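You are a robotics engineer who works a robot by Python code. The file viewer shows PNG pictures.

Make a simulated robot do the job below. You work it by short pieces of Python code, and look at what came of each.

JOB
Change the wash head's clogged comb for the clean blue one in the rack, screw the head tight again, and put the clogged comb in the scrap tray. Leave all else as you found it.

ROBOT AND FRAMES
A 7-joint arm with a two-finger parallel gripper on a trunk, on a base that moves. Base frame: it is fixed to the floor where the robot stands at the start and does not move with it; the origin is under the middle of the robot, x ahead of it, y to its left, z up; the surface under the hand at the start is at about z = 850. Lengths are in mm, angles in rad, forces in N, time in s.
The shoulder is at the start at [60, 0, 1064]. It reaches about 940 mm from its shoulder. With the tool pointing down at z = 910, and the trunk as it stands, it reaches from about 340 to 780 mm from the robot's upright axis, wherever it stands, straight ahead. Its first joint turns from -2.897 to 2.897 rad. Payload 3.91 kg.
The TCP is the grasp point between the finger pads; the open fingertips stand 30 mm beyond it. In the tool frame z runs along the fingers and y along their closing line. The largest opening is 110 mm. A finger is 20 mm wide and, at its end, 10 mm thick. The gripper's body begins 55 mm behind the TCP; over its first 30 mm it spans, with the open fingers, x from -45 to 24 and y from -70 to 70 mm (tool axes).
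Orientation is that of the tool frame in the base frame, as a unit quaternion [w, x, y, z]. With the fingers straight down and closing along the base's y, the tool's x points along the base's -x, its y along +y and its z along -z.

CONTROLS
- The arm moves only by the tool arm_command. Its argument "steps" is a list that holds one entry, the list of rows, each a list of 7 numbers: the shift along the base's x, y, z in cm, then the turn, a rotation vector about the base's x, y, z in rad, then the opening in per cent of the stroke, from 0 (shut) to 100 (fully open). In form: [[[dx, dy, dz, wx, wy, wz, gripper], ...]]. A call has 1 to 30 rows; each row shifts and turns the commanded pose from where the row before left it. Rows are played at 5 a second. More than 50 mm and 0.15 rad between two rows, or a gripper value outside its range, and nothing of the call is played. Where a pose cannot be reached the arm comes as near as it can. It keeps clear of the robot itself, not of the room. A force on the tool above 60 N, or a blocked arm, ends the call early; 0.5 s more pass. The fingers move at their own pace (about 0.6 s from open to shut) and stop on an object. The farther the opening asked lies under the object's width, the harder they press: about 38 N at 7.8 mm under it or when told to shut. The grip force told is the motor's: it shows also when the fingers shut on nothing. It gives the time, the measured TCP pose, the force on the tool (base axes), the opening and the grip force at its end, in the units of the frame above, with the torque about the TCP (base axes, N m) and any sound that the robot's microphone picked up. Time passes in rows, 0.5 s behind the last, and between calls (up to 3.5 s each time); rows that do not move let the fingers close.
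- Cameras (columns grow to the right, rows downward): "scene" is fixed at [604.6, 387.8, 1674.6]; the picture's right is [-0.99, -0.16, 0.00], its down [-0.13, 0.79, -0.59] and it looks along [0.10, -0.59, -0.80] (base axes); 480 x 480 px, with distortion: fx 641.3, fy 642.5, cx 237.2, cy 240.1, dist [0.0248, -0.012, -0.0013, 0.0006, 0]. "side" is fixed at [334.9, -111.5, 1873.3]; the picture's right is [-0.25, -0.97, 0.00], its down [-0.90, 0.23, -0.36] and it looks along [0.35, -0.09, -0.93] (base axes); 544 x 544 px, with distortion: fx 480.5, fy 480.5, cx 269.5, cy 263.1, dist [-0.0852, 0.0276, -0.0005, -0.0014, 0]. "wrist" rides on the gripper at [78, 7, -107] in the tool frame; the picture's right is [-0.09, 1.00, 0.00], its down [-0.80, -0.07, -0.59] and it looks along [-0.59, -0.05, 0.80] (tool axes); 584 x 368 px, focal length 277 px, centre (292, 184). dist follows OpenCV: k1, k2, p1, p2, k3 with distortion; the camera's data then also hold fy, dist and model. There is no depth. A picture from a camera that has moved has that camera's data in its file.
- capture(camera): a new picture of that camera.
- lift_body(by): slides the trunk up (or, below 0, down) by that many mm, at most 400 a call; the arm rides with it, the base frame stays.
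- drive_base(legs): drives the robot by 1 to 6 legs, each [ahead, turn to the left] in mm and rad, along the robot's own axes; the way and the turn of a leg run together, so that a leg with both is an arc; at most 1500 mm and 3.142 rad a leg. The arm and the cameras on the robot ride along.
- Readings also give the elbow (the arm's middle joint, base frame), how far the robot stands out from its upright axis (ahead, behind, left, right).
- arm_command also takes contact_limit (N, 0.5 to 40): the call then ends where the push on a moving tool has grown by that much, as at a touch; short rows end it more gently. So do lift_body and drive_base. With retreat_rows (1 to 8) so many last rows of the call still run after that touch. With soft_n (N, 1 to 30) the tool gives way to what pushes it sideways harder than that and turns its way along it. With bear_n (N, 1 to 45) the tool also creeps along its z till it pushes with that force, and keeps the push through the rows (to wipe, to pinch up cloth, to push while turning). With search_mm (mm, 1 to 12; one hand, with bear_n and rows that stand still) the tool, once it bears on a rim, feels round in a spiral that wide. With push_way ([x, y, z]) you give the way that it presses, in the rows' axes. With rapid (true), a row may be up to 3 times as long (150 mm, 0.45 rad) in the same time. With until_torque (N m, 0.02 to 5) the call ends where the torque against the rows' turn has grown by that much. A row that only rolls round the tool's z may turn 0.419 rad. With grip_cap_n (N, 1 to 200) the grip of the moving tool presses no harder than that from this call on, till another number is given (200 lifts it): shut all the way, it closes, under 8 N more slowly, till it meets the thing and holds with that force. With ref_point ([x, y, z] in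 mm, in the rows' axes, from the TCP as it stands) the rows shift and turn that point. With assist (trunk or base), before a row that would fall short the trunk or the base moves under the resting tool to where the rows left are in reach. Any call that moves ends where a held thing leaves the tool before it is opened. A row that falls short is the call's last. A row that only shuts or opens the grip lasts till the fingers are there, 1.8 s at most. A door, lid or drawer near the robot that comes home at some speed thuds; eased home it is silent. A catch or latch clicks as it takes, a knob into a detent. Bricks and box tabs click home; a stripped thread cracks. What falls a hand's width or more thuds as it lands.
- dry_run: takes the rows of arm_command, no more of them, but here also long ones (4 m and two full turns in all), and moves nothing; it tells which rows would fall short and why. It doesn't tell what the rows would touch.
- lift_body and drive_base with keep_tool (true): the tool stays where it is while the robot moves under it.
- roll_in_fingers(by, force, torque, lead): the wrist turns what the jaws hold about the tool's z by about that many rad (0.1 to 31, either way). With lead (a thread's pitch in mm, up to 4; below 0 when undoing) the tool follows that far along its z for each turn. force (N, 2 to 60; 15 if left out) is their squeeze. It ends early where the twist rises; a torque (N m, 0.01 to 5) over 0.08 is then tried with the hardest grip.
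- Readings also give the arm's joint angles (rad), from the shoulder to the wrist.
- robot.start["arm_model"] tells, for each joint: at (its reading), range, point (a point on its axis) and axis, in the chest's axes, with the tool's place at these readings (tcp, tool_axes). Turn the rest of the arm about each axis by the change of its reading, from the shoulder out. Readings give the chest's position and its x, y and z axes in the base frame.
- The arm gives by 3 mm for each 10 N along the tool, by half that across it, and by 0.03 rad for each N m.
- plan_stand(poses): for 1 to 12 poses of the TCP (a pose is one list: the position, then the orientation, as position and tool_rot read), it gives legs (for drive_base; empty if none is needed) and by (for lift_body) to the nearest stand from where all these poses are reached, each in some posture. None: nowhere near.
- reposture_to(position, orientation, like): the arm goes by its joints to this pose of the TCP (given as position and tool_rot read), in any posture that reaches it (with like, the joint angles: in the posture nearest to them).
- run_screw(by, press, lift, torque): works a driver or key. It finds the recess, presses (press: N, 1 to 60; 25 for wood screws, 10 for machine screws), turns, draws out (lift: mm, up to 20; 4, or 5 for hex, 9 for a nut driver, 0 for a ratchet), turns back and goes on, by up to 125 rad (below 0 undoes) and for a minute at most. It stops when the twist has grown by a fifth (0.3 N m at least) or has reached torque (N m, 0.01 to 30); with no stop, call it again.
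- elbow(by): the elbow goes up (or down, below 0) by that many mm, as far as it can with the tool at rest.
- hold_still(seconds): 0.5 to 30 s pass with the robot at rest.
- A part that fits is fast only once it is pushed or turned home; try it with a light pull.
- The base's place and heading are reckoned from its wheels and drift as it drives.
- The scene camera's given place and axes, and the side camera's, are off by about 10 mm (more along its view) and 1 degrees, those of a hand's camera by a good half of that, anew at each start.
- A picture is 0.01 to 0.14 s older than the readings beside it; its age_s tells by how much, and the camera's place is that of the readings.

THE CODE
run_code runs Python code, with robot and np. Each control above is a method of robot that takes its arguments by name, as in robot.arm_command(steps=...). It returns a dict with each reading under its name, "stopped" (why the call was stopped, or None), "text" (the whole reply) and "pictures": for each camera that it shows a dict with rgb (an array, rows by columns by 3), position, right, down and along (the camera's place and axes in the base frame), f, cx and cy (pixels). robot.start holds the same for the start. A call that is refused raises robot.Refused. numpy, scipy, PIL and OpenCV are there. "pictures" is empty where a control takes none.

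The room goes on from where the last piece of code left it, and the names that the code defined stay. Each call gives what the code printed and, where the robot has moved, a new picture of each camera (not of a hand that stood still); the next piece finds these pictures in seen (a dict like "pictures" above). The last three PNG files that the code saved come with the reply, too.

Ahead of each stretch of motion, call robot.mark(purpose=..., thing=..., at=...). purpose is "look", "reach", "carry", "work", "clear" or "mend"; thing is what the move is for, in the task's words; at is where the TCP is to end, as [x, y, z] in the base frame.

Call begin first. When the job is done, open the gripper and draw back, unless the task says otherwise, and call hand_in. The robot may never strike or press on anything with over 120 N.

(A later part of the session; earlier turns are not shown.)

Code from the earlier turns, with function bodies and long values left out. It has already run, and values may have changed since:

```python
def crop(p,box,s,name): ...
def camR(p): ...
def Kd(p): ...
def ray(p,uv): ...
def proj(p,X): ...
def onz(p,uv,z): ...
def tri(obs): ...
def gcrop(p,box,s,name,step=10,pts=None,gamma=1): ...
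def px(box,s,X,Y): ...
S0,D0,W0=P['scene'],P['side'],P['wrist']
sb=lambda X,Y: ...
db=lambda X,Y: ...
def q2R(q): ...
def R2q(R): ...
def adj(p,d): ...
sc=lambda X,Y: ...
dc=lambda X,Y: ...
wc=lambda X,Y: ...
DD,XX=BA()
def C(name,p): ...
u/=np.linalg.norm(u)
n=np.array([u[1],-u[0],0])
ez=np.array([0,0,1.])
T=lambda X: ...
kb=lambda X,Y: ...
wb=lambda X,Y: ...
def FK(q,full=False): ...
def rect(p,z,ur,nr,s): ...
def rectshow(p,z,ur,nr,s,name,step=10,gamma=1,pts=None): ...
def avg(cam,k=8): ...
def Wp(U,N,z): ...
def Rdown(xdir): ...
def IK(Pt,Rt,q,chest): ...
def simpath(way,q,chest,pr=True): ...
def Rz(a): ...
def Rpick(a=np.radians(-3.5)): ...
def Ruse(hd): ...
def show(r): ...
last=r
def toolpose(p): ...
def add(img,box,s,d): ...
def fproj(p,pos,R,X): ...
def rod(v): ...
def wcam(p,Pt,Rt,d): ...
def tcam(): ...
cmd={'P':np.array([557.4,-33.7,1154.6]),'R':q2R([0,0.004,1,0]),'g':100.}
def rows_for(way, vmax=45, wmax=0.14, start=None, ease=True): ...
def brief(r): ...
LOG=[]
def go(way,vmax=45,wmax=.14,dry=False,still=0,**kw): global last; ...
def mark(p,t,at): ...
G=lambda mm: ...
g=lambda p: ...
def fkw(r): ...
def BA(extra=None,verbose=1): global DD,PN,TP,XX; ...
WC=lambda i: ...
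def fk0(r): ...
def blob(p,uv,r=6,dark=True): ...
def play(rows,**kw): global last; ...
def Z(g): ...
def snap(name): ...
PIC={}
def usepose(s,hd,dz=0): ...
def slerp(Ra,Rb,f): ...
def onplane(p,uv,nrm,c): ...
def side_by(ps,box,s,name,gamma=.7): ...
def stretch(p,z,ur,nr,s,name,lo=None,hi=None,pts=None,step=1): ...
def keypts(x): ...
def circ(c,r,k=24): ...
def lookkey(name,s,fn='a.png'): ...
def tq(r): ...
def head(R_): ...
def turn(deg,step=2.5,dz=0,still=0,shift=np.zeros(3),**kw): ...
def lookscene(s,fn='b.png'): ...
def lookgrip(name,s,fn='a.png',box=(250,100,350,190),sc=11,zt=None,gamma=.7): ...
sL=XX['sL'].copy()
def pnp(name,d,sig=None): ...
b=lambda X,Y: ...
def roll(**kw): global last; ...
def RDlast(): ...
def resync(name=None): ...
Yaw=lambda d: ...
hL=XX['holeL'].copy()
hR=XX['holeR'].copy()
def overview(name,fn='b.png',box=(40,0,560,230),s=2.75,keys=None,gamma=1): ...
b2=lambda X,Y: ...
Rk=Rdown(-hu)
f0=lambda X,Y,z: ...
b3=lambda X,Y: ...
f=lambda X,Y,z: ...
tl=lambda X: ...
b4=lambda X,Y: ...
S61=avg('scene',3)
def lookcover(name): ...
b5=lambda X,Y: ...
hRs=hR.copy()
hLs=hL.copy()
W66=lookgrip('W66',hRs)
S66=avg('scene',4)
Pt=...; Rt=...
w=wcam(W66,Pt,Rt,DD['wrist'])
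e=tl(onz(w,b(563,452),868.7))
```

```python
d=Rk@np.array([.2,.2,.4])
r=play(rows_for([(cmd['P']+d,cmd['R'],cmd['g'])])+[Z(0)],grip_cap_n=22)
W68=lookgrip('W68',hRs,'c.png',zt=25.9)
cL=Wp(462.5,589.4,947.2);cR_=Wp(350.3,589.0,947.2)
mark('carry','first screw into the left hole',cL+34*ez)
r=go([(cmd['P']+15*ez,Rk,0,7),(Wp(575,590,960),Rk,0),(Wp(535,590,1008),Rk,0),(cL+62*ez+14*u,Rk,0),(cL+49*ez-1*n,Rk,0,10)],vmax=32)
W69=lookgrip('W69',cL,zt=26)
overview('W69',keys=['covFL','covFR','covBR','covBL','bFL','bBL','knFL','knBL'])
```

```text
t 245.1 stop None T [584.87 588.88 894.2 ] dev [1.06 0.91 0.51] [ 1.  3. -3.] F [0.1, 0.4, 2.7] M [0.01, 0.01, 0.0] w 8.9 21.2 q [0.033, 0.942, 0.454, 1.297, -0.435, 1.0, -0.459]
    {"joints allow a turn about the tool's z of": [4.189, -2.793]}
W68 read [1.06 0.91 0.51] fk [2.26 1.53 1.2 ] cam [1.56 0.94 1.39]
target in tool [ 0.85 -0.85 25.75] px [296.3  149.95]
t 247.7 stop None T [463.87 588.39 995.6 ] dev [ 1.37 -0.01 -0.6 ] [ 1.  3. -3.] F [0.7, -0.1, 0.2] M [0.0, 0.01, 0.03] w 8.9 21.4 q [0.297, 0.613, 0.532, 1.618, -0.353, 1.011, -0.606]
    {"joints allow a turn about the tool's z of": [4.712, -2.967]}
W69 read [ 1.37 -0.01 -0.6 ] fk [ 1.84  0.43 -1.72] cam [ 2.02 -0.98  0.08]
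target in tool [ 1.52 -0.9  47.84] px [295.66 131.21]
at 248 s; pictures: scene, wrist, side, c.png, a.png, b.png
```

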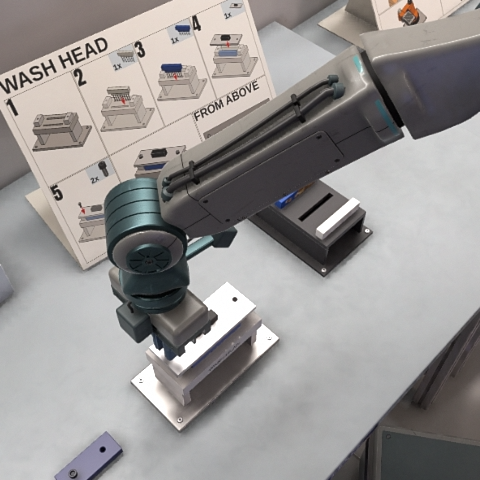

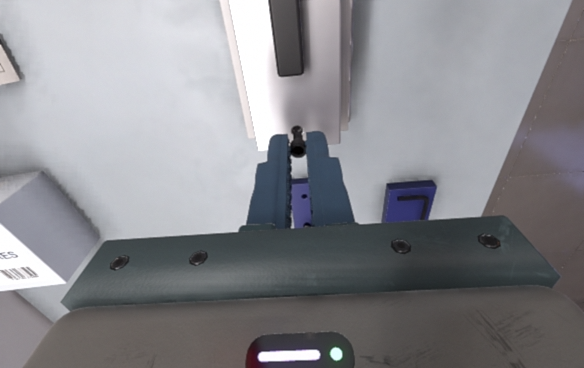

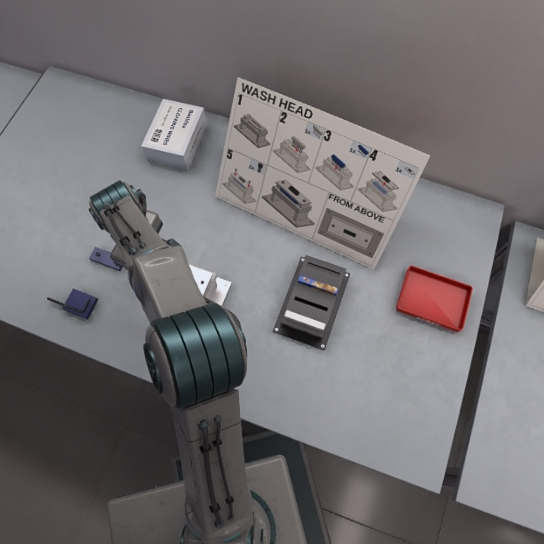

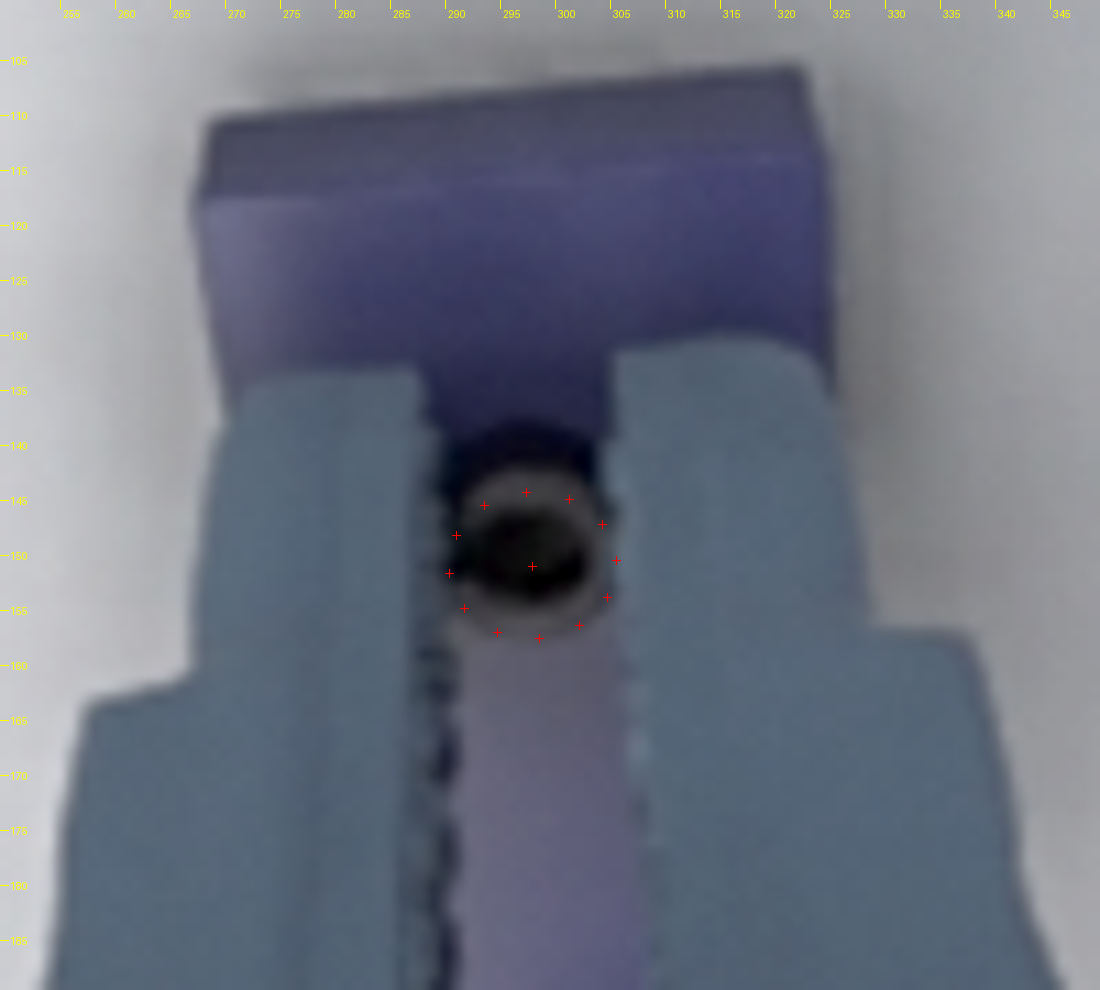

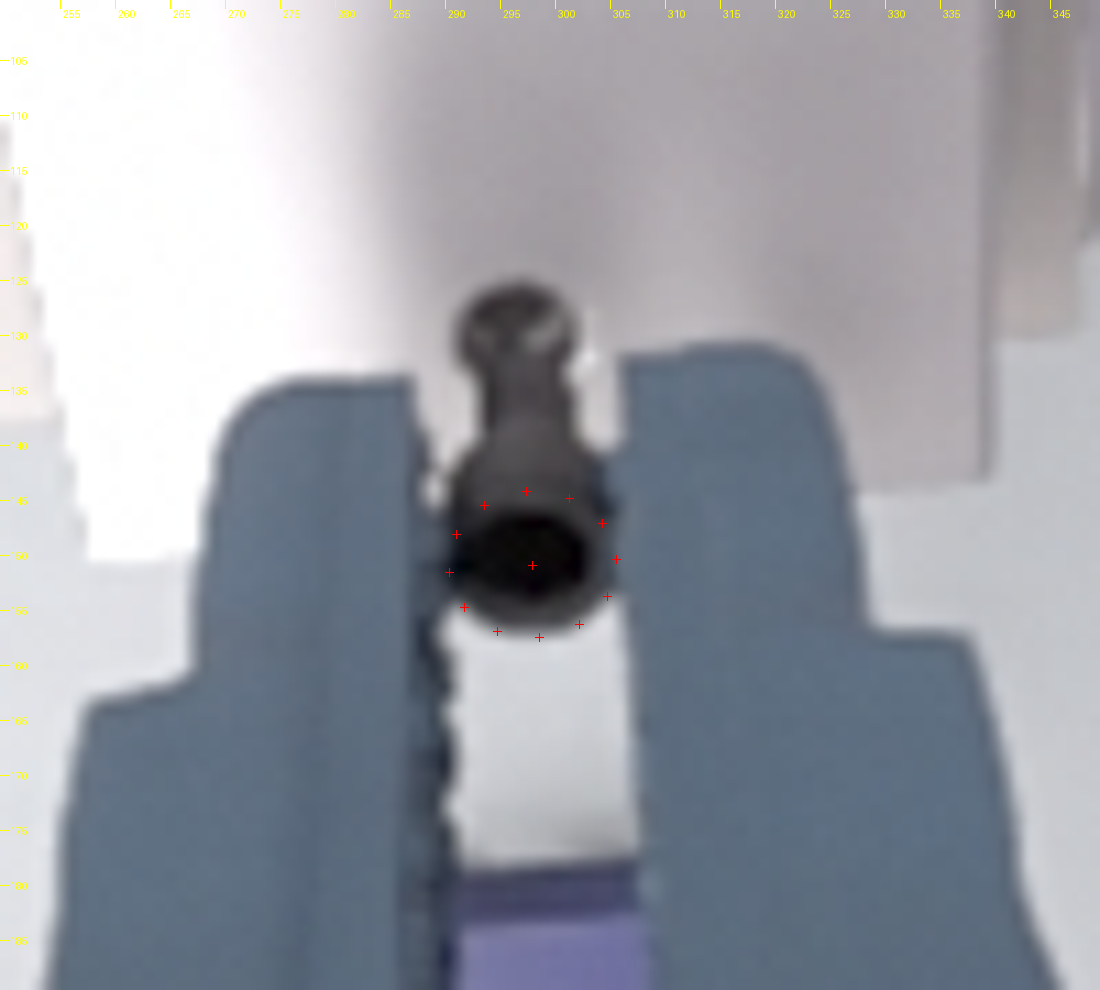

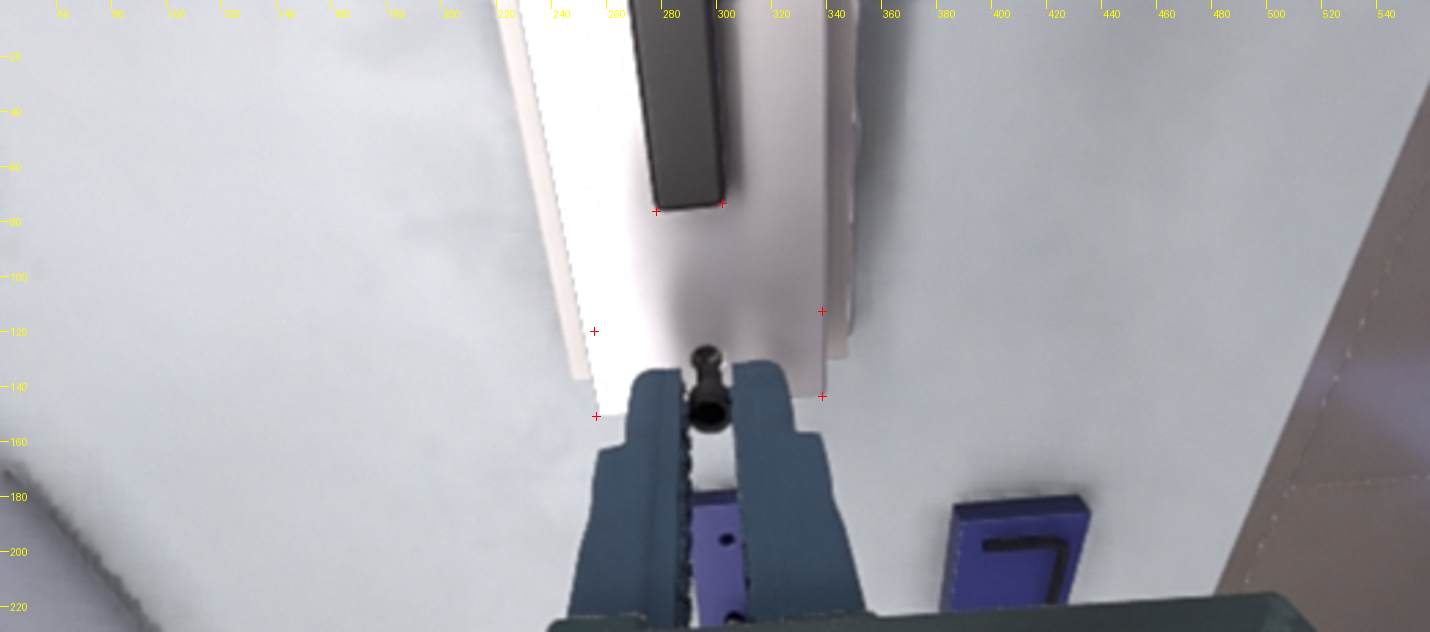

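```python
print(onz(tcam(),b(519,338),48.3),onz(tcam(),b(529,555),26.2))
P1=cmd['P']+Rk@np.array([1.0,.2,0])
r=go([(P1-1.5*ez,Rk,0,1.5),(P1-17*ez,Rk,0,1.8)],contact_limit=3.5)
W70=lookgrip('W70',cL,zt=26)
```

```text
[ 1.9  -0.23 48.3 ] [ 0.53 -0.15 26.2 ]
t 249.9 stop stopped in row 9: the force on the tool changed by as much as was asked; the commanded pose now lies on the row's line, as far along as the tool got T [461.65 588.38 983.9 ] dev [0. 0. 0.] [0. 0. 0.] F [-0.5, 0.0, 1.2] M [0.01, 0.01, 0.03] w 8.9 21.3 q [0.297, 0.623, 0.525, 1.632, -0.358, 0.988, -0.604]
    {"joints allow a turn about the tool's z of": [4.712, -2.967], 'stopped in row 9': "the force on the tool changed by as much as was asked; the commanded pose now lies on the row's line, as far along as the tool got"}
W70 read [0. 0. 0.] fk [0.55 0.64 0.59] cam [-0.02 -0.85  2.22]
target in tool [-0.72 -0.79 36.99] px [296.37 142.78]
at 250 s; pictures: scene, wrist, side, a.png
```

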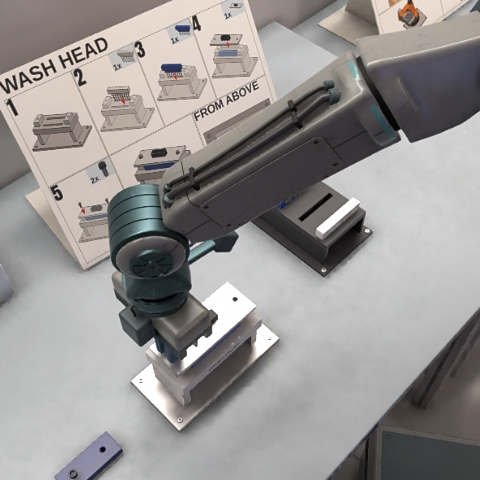

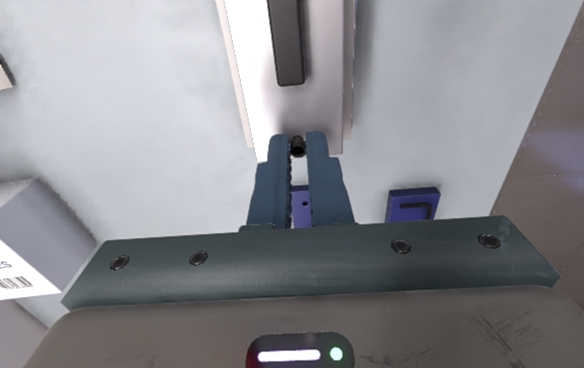

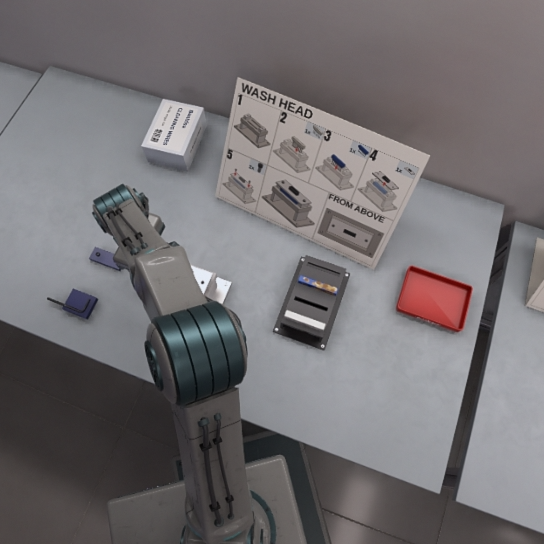

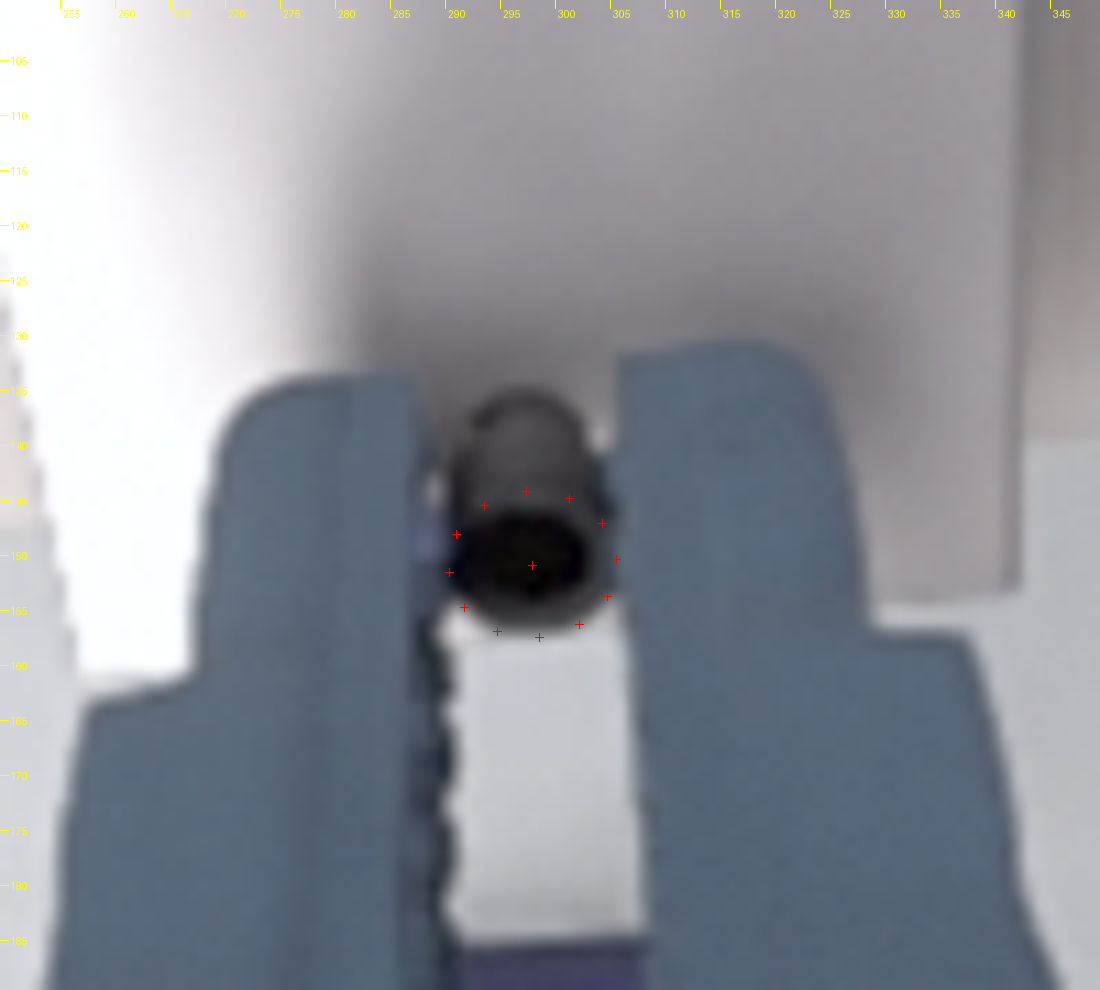

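```python
import inspect
print(T(cmd['P']),cmd['g'],T(P1))
print(last['text'])
```

```text
[461.65 588.38 983.9 ] 0 [461.5 588.2 996.2]
time_s: 249.9
position: [747.1, 33.9, 983.9]
tool_rot: [-0.002, -0.455, 0.891, 0.0]
ft_force: [-0.5, 0.0, 1.2]
wrist_torque: [0.01, 0.01, 0.03]
gripper_width: 8.9
grasp_force: 21.3
joint angles: [0.297, 0.623, 0.525, 1.632, -0.358, 0.988, -0.604]
elbow: [452.2, -56.6, 1354.6]
joints allow a turn about the tool's z of: [4.712, -2.967]
trunk travel left (down, up): [-510.0, 100.0]
robot x, y, heading: [148.6, -1.0, -0.006]
stands out: [659.0, 250.0, 258.0, 258.0]
chest position: [149.3, -0.1, 1065.5]
chest axes: [[1.0, -0.0078, 0.0], [0.0078, 1.0, -0.0001], [0.0, 0.0001, 1.0]]
stopped in row 9: the force on the tool changed by as much as was asked; the commanded pose now lies on the row's line, as far along as the tool got
at 250 s; pictures: none, as the robot has not moved
```

```python
p=lookgrip('W71',sL,'a.png',zt=26.2)
overview('W71','b.png',keys=['covFL','covFR','covBL','covBR'])
```

```text
W71 read [0. 0. 0.] fk [0.55 0.64 0.59] cam [-0.02 -0.85  2.22]
target in tool [-0.74 -0.72 31.73] px [296.6  147.16]
at 250 s; pictures: a.png, b.png
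```

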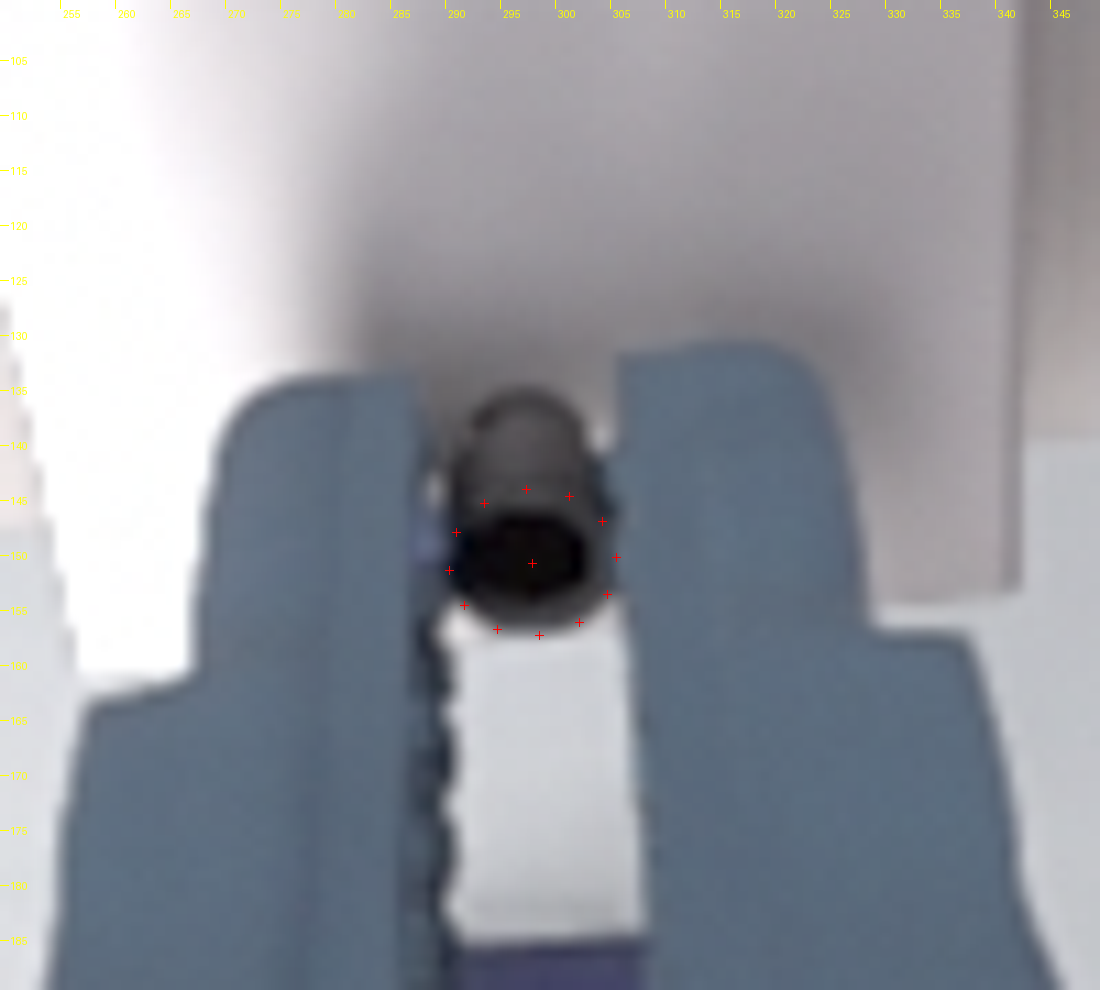

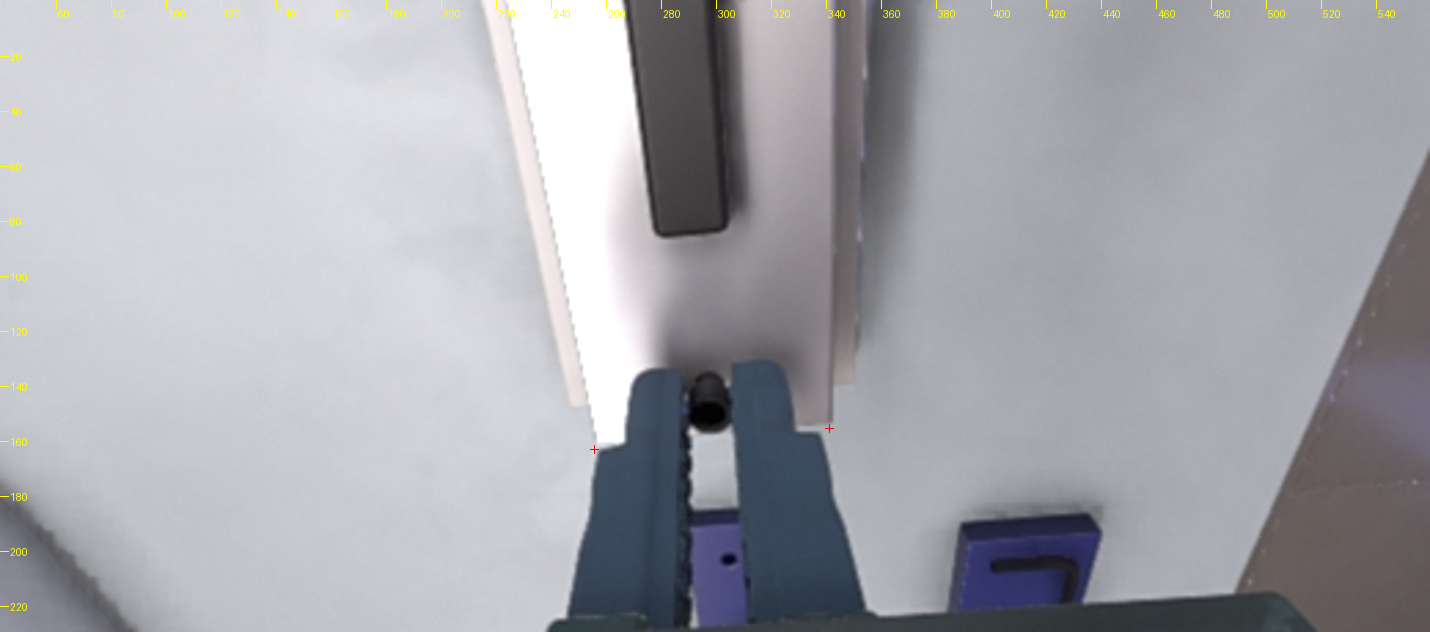

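```python
cmd.update(P=np.r_[P1[:2],cmd['P'][2]],R=Rk)
mark('work','left screw of the wash head',cmd['P']-4*ez)
r=play([[0,0,-.05,0,0,0,0]]*2,contact_limit=6)
r=roll(by=13,lead=1.2,force=15)
print(r['text'])
p=lookgrip('W72',sL,'a.png',zt=26.2)
overview('W72','b.png',keys=['covFL','covFR','covBL','covBR'])
lookscene(sL,'c.png')
```

```text
t 250.5 stop None T [461.59 588.3  983.9 ] dev [0.09 0.1  1.  ] [-2.  4. -3.] F [0.1, 0.2, 3.0] M [0.0, 0.01, 0.0] w 8.9 21.2 q [0.297, 0.623, 0.525, 1.634, -0.36, 0.988, -0.602]
    {"joints allow a turn about the tool's z of": [4.712, -2.967]}
t 275.2 stop None T [462.18 589.47 979.4 ] dev [0.68 1.27 1.25] [ 3.  5. -0.] F [-0.2, -0.2, 1.3] M [-0.01, -0.01, -0.02] w 15.4 0.0 q [-0.525, 0.667, -0.656, 1.635, 0.466, 1.007, 2.36]
    {'mean force': [-0.58, 0.3, 0.57], 'fingers rolled': 13.003, 'strokes': 5}
   yaw 28.12847767672264
time_s: 275.2
position: [748.3, 33.7, 979.4]
tool_rot: [-0.002, 0.97, 0.243, -0.002]
ft_force: [-0.2, -0.2, 1.3]
mean force: [-0.58, 0.3, 0.57]
wrist_torque: [-0.01, -0.01, -0.02]
gripper_width: 15.4
grasp_force: 0.0
joint angles: [-0.525, 0.667, -0.656, 1.635, 0.466, 1.007, 2.36]
elbow: [444.7, 106.3, 1341.4]
trunk travel left (down, up): [-510.0, 100.0]
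robot x, y, heading: [148.6, -1.0, -0.006]
stands out: [698.0, 250.0, 258.0, 258.0]
chest position: [149.4, 0.0, 1065.5]
chest axes: [[1.0, -0.0077, -0.0001], [0.0077, 1.0, -0.0001], [0.0001, 0.0001, 1.0]]
fingers rolled: 13.003
strokes: 5
W72 read [0.68 1.27 1.25] fk [1.05 0.77 0.75] cam [1.18 0.35 3.65]
target in tool [ 0.32  0.17 26.69] px [298.19 149.8 ]
at 275 s; pictures: scene, wrist, side, a.png, b.png, c.png
```

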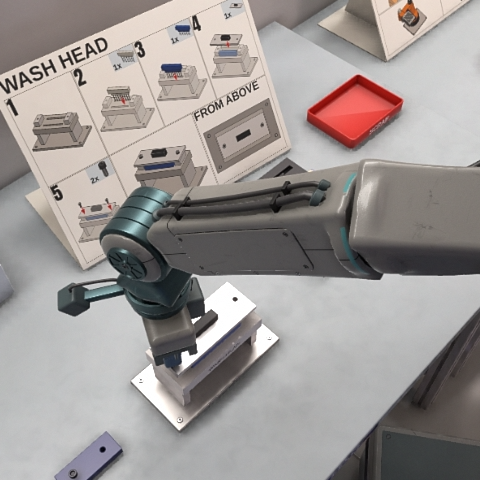

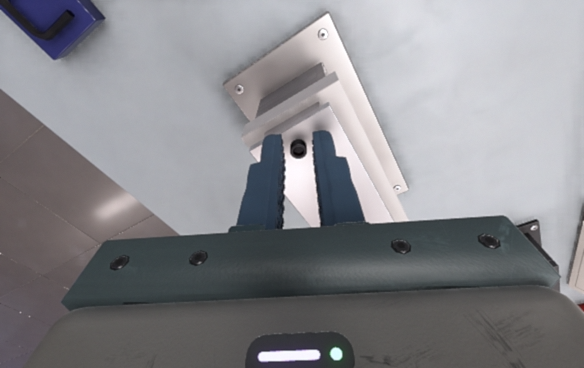

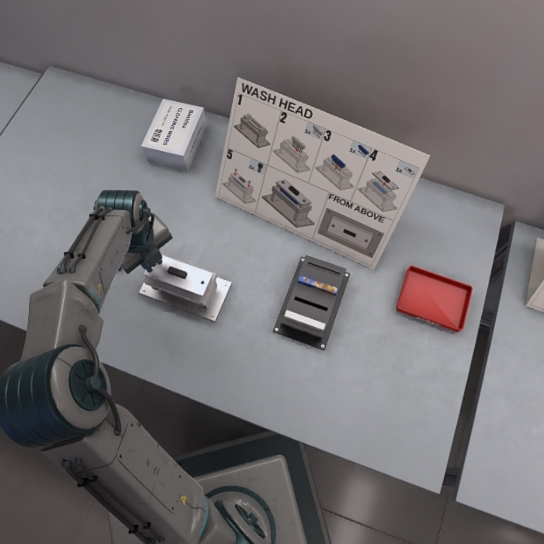

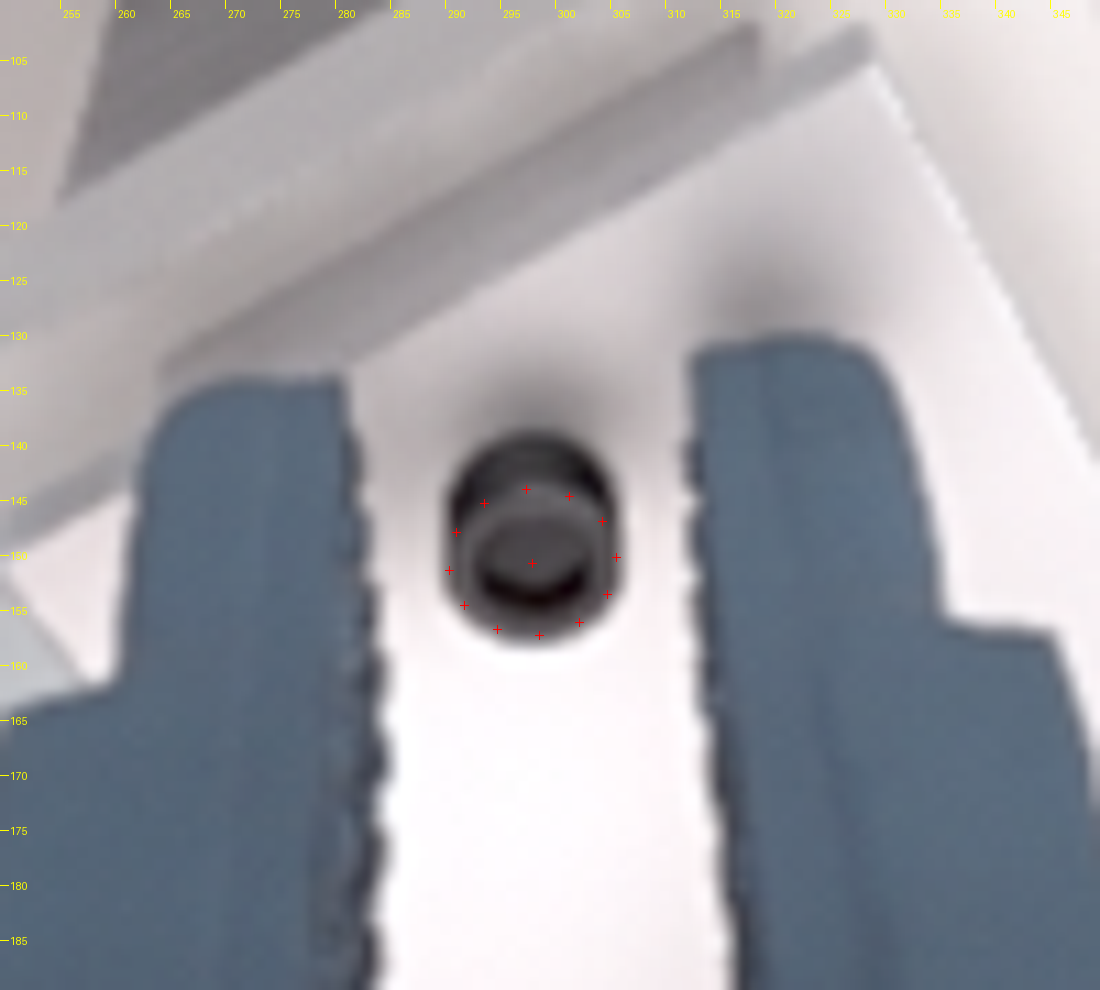

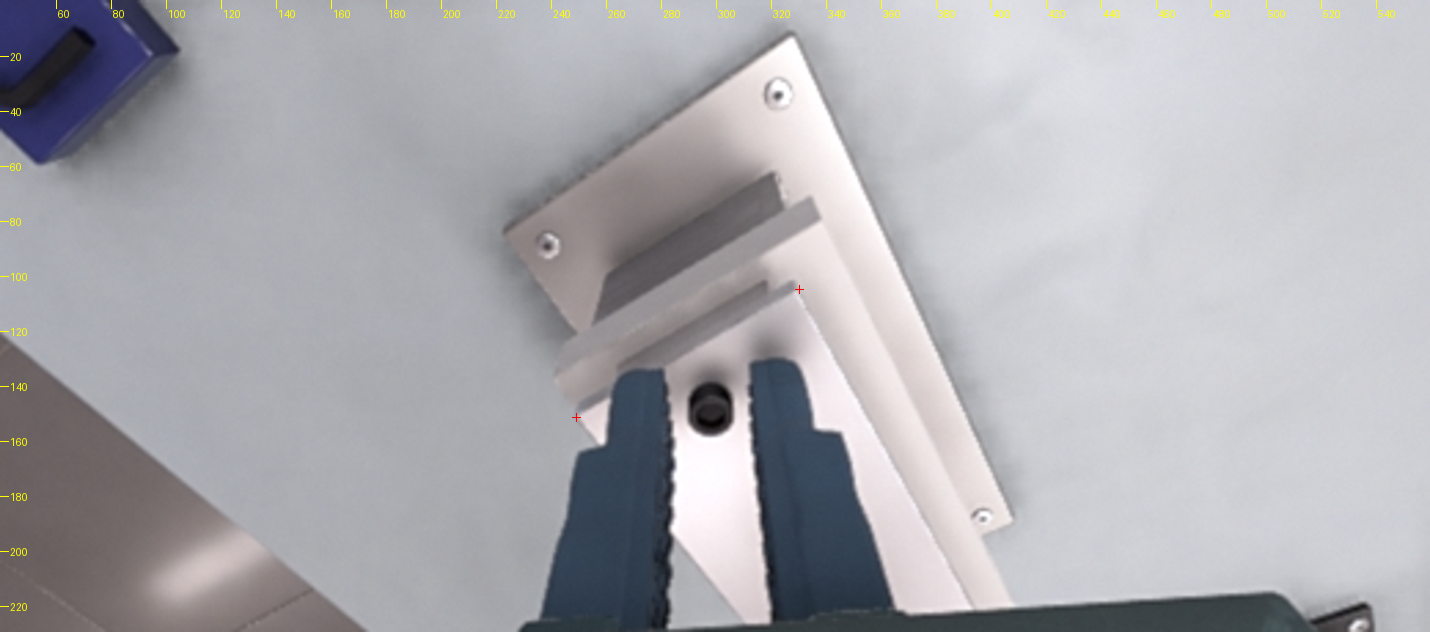

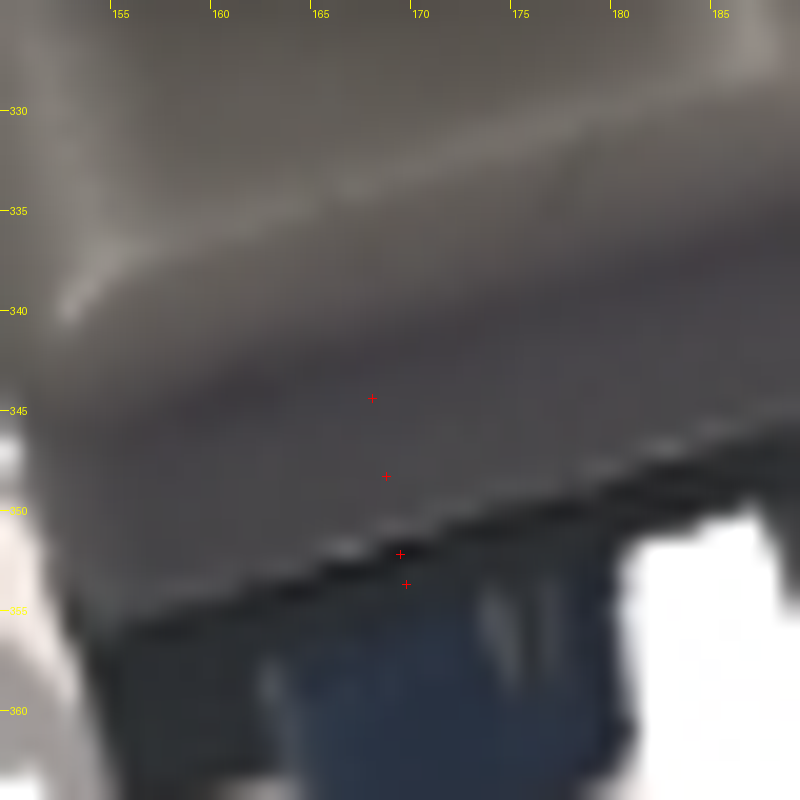

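```python
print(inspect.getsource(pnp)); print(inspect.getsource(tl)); print({k:T(v) for k,v in XX.items()})
print([(i,r['time_s'],list(r['pictures'].keys())) for i,(c,r) in enumerate(LOG)][-14:])
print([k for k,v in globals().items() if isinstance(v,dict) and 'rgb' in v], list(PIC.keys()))
ps=avg('scene',6)
c=proj(C('scene',ps),cR_).round().astype(int)
gcrop(ps,(c[0]-40,c[1]-25,c[0]+40,c[1]+45),14,'a.png',5,pts=proj(C('scene',ps),[cR_,XX['covFR'],XX['covBR']]))
```

```text
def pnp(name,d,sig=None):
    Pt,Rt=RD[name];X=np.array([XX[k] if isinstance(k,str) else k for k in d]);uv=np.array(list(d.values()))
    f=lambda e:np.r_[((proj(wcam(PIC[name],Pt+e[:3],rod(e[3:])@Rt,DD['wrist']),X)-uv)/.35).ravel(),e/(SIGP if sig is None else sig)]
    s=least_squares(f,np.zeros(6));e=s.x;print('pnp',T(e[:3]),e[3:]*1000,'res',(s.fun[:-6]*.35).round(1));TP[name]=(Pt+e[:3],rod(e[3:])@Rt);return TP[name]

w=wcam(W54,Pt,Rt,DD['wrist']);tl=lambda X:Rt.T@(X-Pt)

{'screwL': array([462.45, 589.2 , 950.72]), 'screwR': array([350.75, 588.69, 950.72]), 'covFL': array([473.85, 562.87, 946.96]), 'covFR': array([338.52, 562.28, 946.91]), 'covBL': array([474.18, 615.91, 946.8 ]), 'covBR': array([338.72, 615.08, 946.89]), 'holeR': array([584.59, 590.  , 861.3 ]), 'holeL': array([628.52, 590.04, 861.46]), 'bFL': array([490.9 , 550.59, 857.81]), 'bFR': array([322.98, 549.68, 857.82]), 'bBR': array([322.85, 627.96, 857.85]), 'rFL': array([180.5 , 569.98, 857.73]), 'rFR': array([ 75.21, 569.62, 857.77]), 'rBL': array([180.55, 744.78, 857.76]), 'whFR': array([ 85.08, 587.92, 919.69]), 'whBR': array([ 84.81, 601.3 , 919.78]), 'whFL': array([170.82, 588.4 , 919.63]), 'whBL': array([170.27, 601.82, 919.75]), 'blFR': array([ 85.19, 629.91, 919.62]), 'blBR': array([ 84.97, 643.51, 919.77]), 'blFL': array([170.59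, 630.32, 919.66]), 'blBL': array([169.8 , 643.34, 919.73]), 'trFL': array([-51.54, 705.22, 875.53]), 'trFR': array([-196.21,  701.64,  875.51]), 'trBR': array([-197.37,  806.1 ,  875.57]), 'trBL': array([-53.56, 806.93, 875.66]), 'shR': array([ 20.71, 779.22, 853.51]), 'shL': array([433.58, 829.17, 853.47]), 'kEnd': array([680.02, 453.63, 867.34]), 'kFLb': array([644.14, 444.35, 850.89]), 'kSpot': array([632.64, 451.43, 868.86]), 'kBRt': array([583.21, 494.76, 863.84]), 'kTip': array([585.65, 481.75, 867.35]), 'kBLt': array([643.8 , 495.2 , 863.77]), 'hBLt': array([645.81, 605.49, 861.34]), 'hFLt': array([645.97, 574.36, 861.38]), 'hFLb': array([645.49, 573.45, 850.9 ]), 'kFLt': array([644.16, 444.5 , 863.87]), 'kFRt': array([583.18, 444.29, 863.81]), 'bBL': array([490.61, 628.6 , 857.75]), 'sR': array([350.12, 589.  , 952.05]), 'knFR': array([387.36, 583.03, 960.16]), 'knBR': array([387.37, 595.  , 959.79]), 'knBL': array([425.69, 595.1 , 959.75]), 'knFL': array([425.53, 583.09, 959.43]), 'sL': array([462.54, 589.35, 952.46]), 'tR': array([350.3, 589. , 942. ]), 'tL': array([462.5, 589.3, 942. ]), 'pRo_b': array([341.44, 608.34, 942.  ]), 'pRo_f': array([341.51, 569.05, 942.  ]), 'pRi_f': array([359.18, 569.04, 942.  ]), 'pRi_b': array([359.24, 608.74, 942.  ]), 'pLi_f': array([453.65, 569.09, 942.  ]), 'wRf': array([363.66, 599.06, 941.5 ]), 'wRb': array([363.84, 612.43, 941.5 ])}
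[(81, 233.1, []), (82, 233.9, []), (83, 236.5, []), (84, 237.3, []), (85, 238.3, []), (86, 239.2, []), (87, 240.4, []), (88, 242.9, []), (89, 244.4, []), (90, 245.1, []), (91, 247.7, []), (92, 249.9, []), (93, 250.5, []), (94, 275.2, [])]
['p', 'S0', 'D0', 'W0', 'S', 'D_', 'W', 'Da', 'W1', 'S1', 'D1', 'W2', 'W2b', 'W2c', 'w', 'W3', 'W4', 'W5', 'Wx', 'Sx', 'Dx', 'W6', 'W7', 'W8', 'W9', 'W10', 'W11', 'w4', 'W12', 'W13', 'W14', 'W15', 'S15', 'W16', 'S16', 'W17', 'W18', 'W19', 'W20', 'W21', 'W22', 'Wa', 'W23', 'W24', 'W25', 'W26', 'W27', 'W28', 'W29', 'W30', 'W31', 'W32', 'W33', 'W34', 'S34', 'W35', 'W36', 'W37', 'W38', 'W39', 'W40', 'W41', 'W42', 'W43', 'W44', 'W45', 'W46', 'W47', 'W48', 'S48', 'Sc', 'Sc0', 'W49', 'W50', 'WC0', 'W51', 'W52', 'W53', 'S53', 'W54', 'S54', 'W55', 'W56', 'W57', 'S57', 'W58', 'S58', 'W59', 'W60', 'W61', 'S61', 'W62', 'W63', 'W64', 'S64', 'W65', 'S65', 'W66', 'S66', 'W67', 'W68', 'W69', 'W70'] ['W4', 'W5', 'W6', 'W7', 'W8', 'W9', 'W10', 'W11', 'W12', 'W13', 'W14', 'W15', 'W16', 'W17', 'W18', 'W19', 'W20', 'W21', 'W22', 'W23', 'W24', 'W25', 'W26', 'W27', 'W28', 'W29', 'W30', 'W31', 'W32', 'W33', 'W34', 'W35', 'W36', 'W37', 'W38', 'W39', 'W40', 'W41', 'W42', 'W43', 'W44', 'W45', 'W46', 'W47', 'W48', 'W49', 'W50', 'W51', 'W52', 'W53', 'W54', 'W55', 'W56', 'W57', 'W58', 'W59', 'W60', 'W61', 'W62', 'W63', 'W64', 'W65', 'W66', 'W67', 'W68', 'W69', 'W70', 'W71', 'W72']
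at 275 s; pictures: a.png
```

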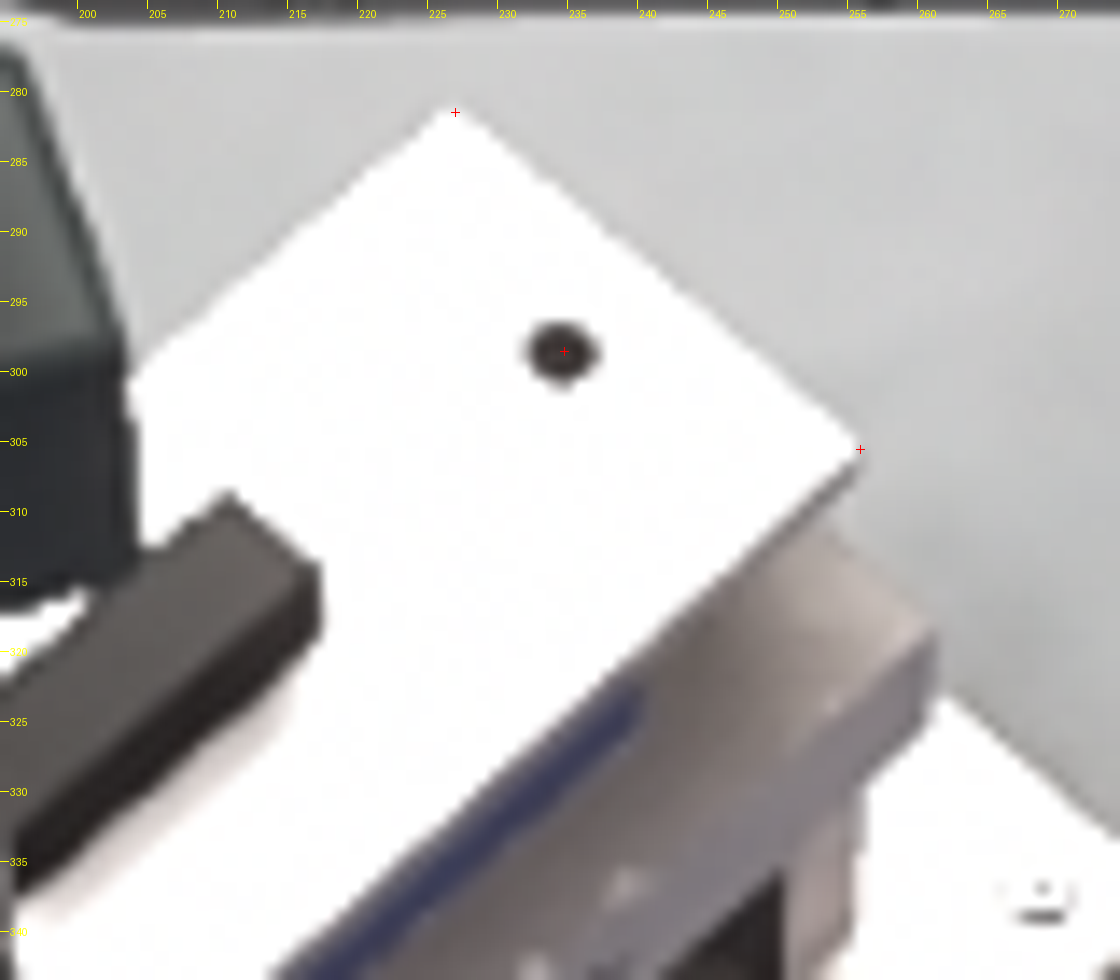

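```python
resync();cmd['g']=G(15.4)
mark('work','left screw of the wash head',cmd['P']-1*ez)
r=roll(by=16,lead=0.4,force=15)
print(r['text'])
p=lookgrip('W73',sL,'a.png',zt=26.2)
overview('W73','b.png',keys=['covFL','covFR','covBL','covBR','bFL','bBL','bFR','bBR'])
```

```text
t 322.2 stop it turns too hard, or the strokes slip, at about 0.31 N m T [462.5  588.88 978.6 ] dev [ 0.13 -0.34  0.01] [ 8. 21.  0.] F [-0.5, 0.4, 0.2] M [0.0, -0.01, 0.01] w 15.5 0.1 q [-0.12, 0.585, -0.073, 1.621, 0.059, 0.956, 0.389]
    {'mean force': [0.23, 0.25, 0.12], 'fingers rolled': 14.504, 'strokes': 9}
   yaw 158.5706098440212
time_s: 322.2
position: [748.0, 34.3, 978.6]
tool_rot: [-0.011, 0.186, 0.983, 0.002]
ft_force: [-0.5, 0.4, 0.2]
mean force: [0.23, 0.25, 0.12]
wrist_torque: [0.0, -0.01, 0.01]
gripper_width: 15.5
grasp_force: 0.1
joint angles: [-0.12, 0.585, -0.073, 1.621, 0.059, 0.956, 0.389]
elbow: [452.0, 23.4, 1362.6]
trunk travel left (down, up): [-510.0, 100.0]
robot x, y, heading: [148.6, -1.0, -0.006]
stands out: [650.0, 250.0, 258.0, 258.0]
chest position: [149.3, 0.0, 1065.5]
chest axes: [[1.0, -0.0078, -0.0001], [0.0078, 1.0, -0.0001], [0.0001, 0.0001, 1.0]]
fingers rolled: 14.504
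strokes: 9
stopped: it turns too hard, or the strokes slip, at about 0.31 N m
W73 read [ 0.13 -0.34  0.01] fk [ 0.19  0.9  -0.01] cam [0.38 0.45 1.75]
target in tool [-0.41  0.06 26.13] px [298.1  151.45]
at 322 s; pictures: scene, wrist, side, a.png, b.png
```

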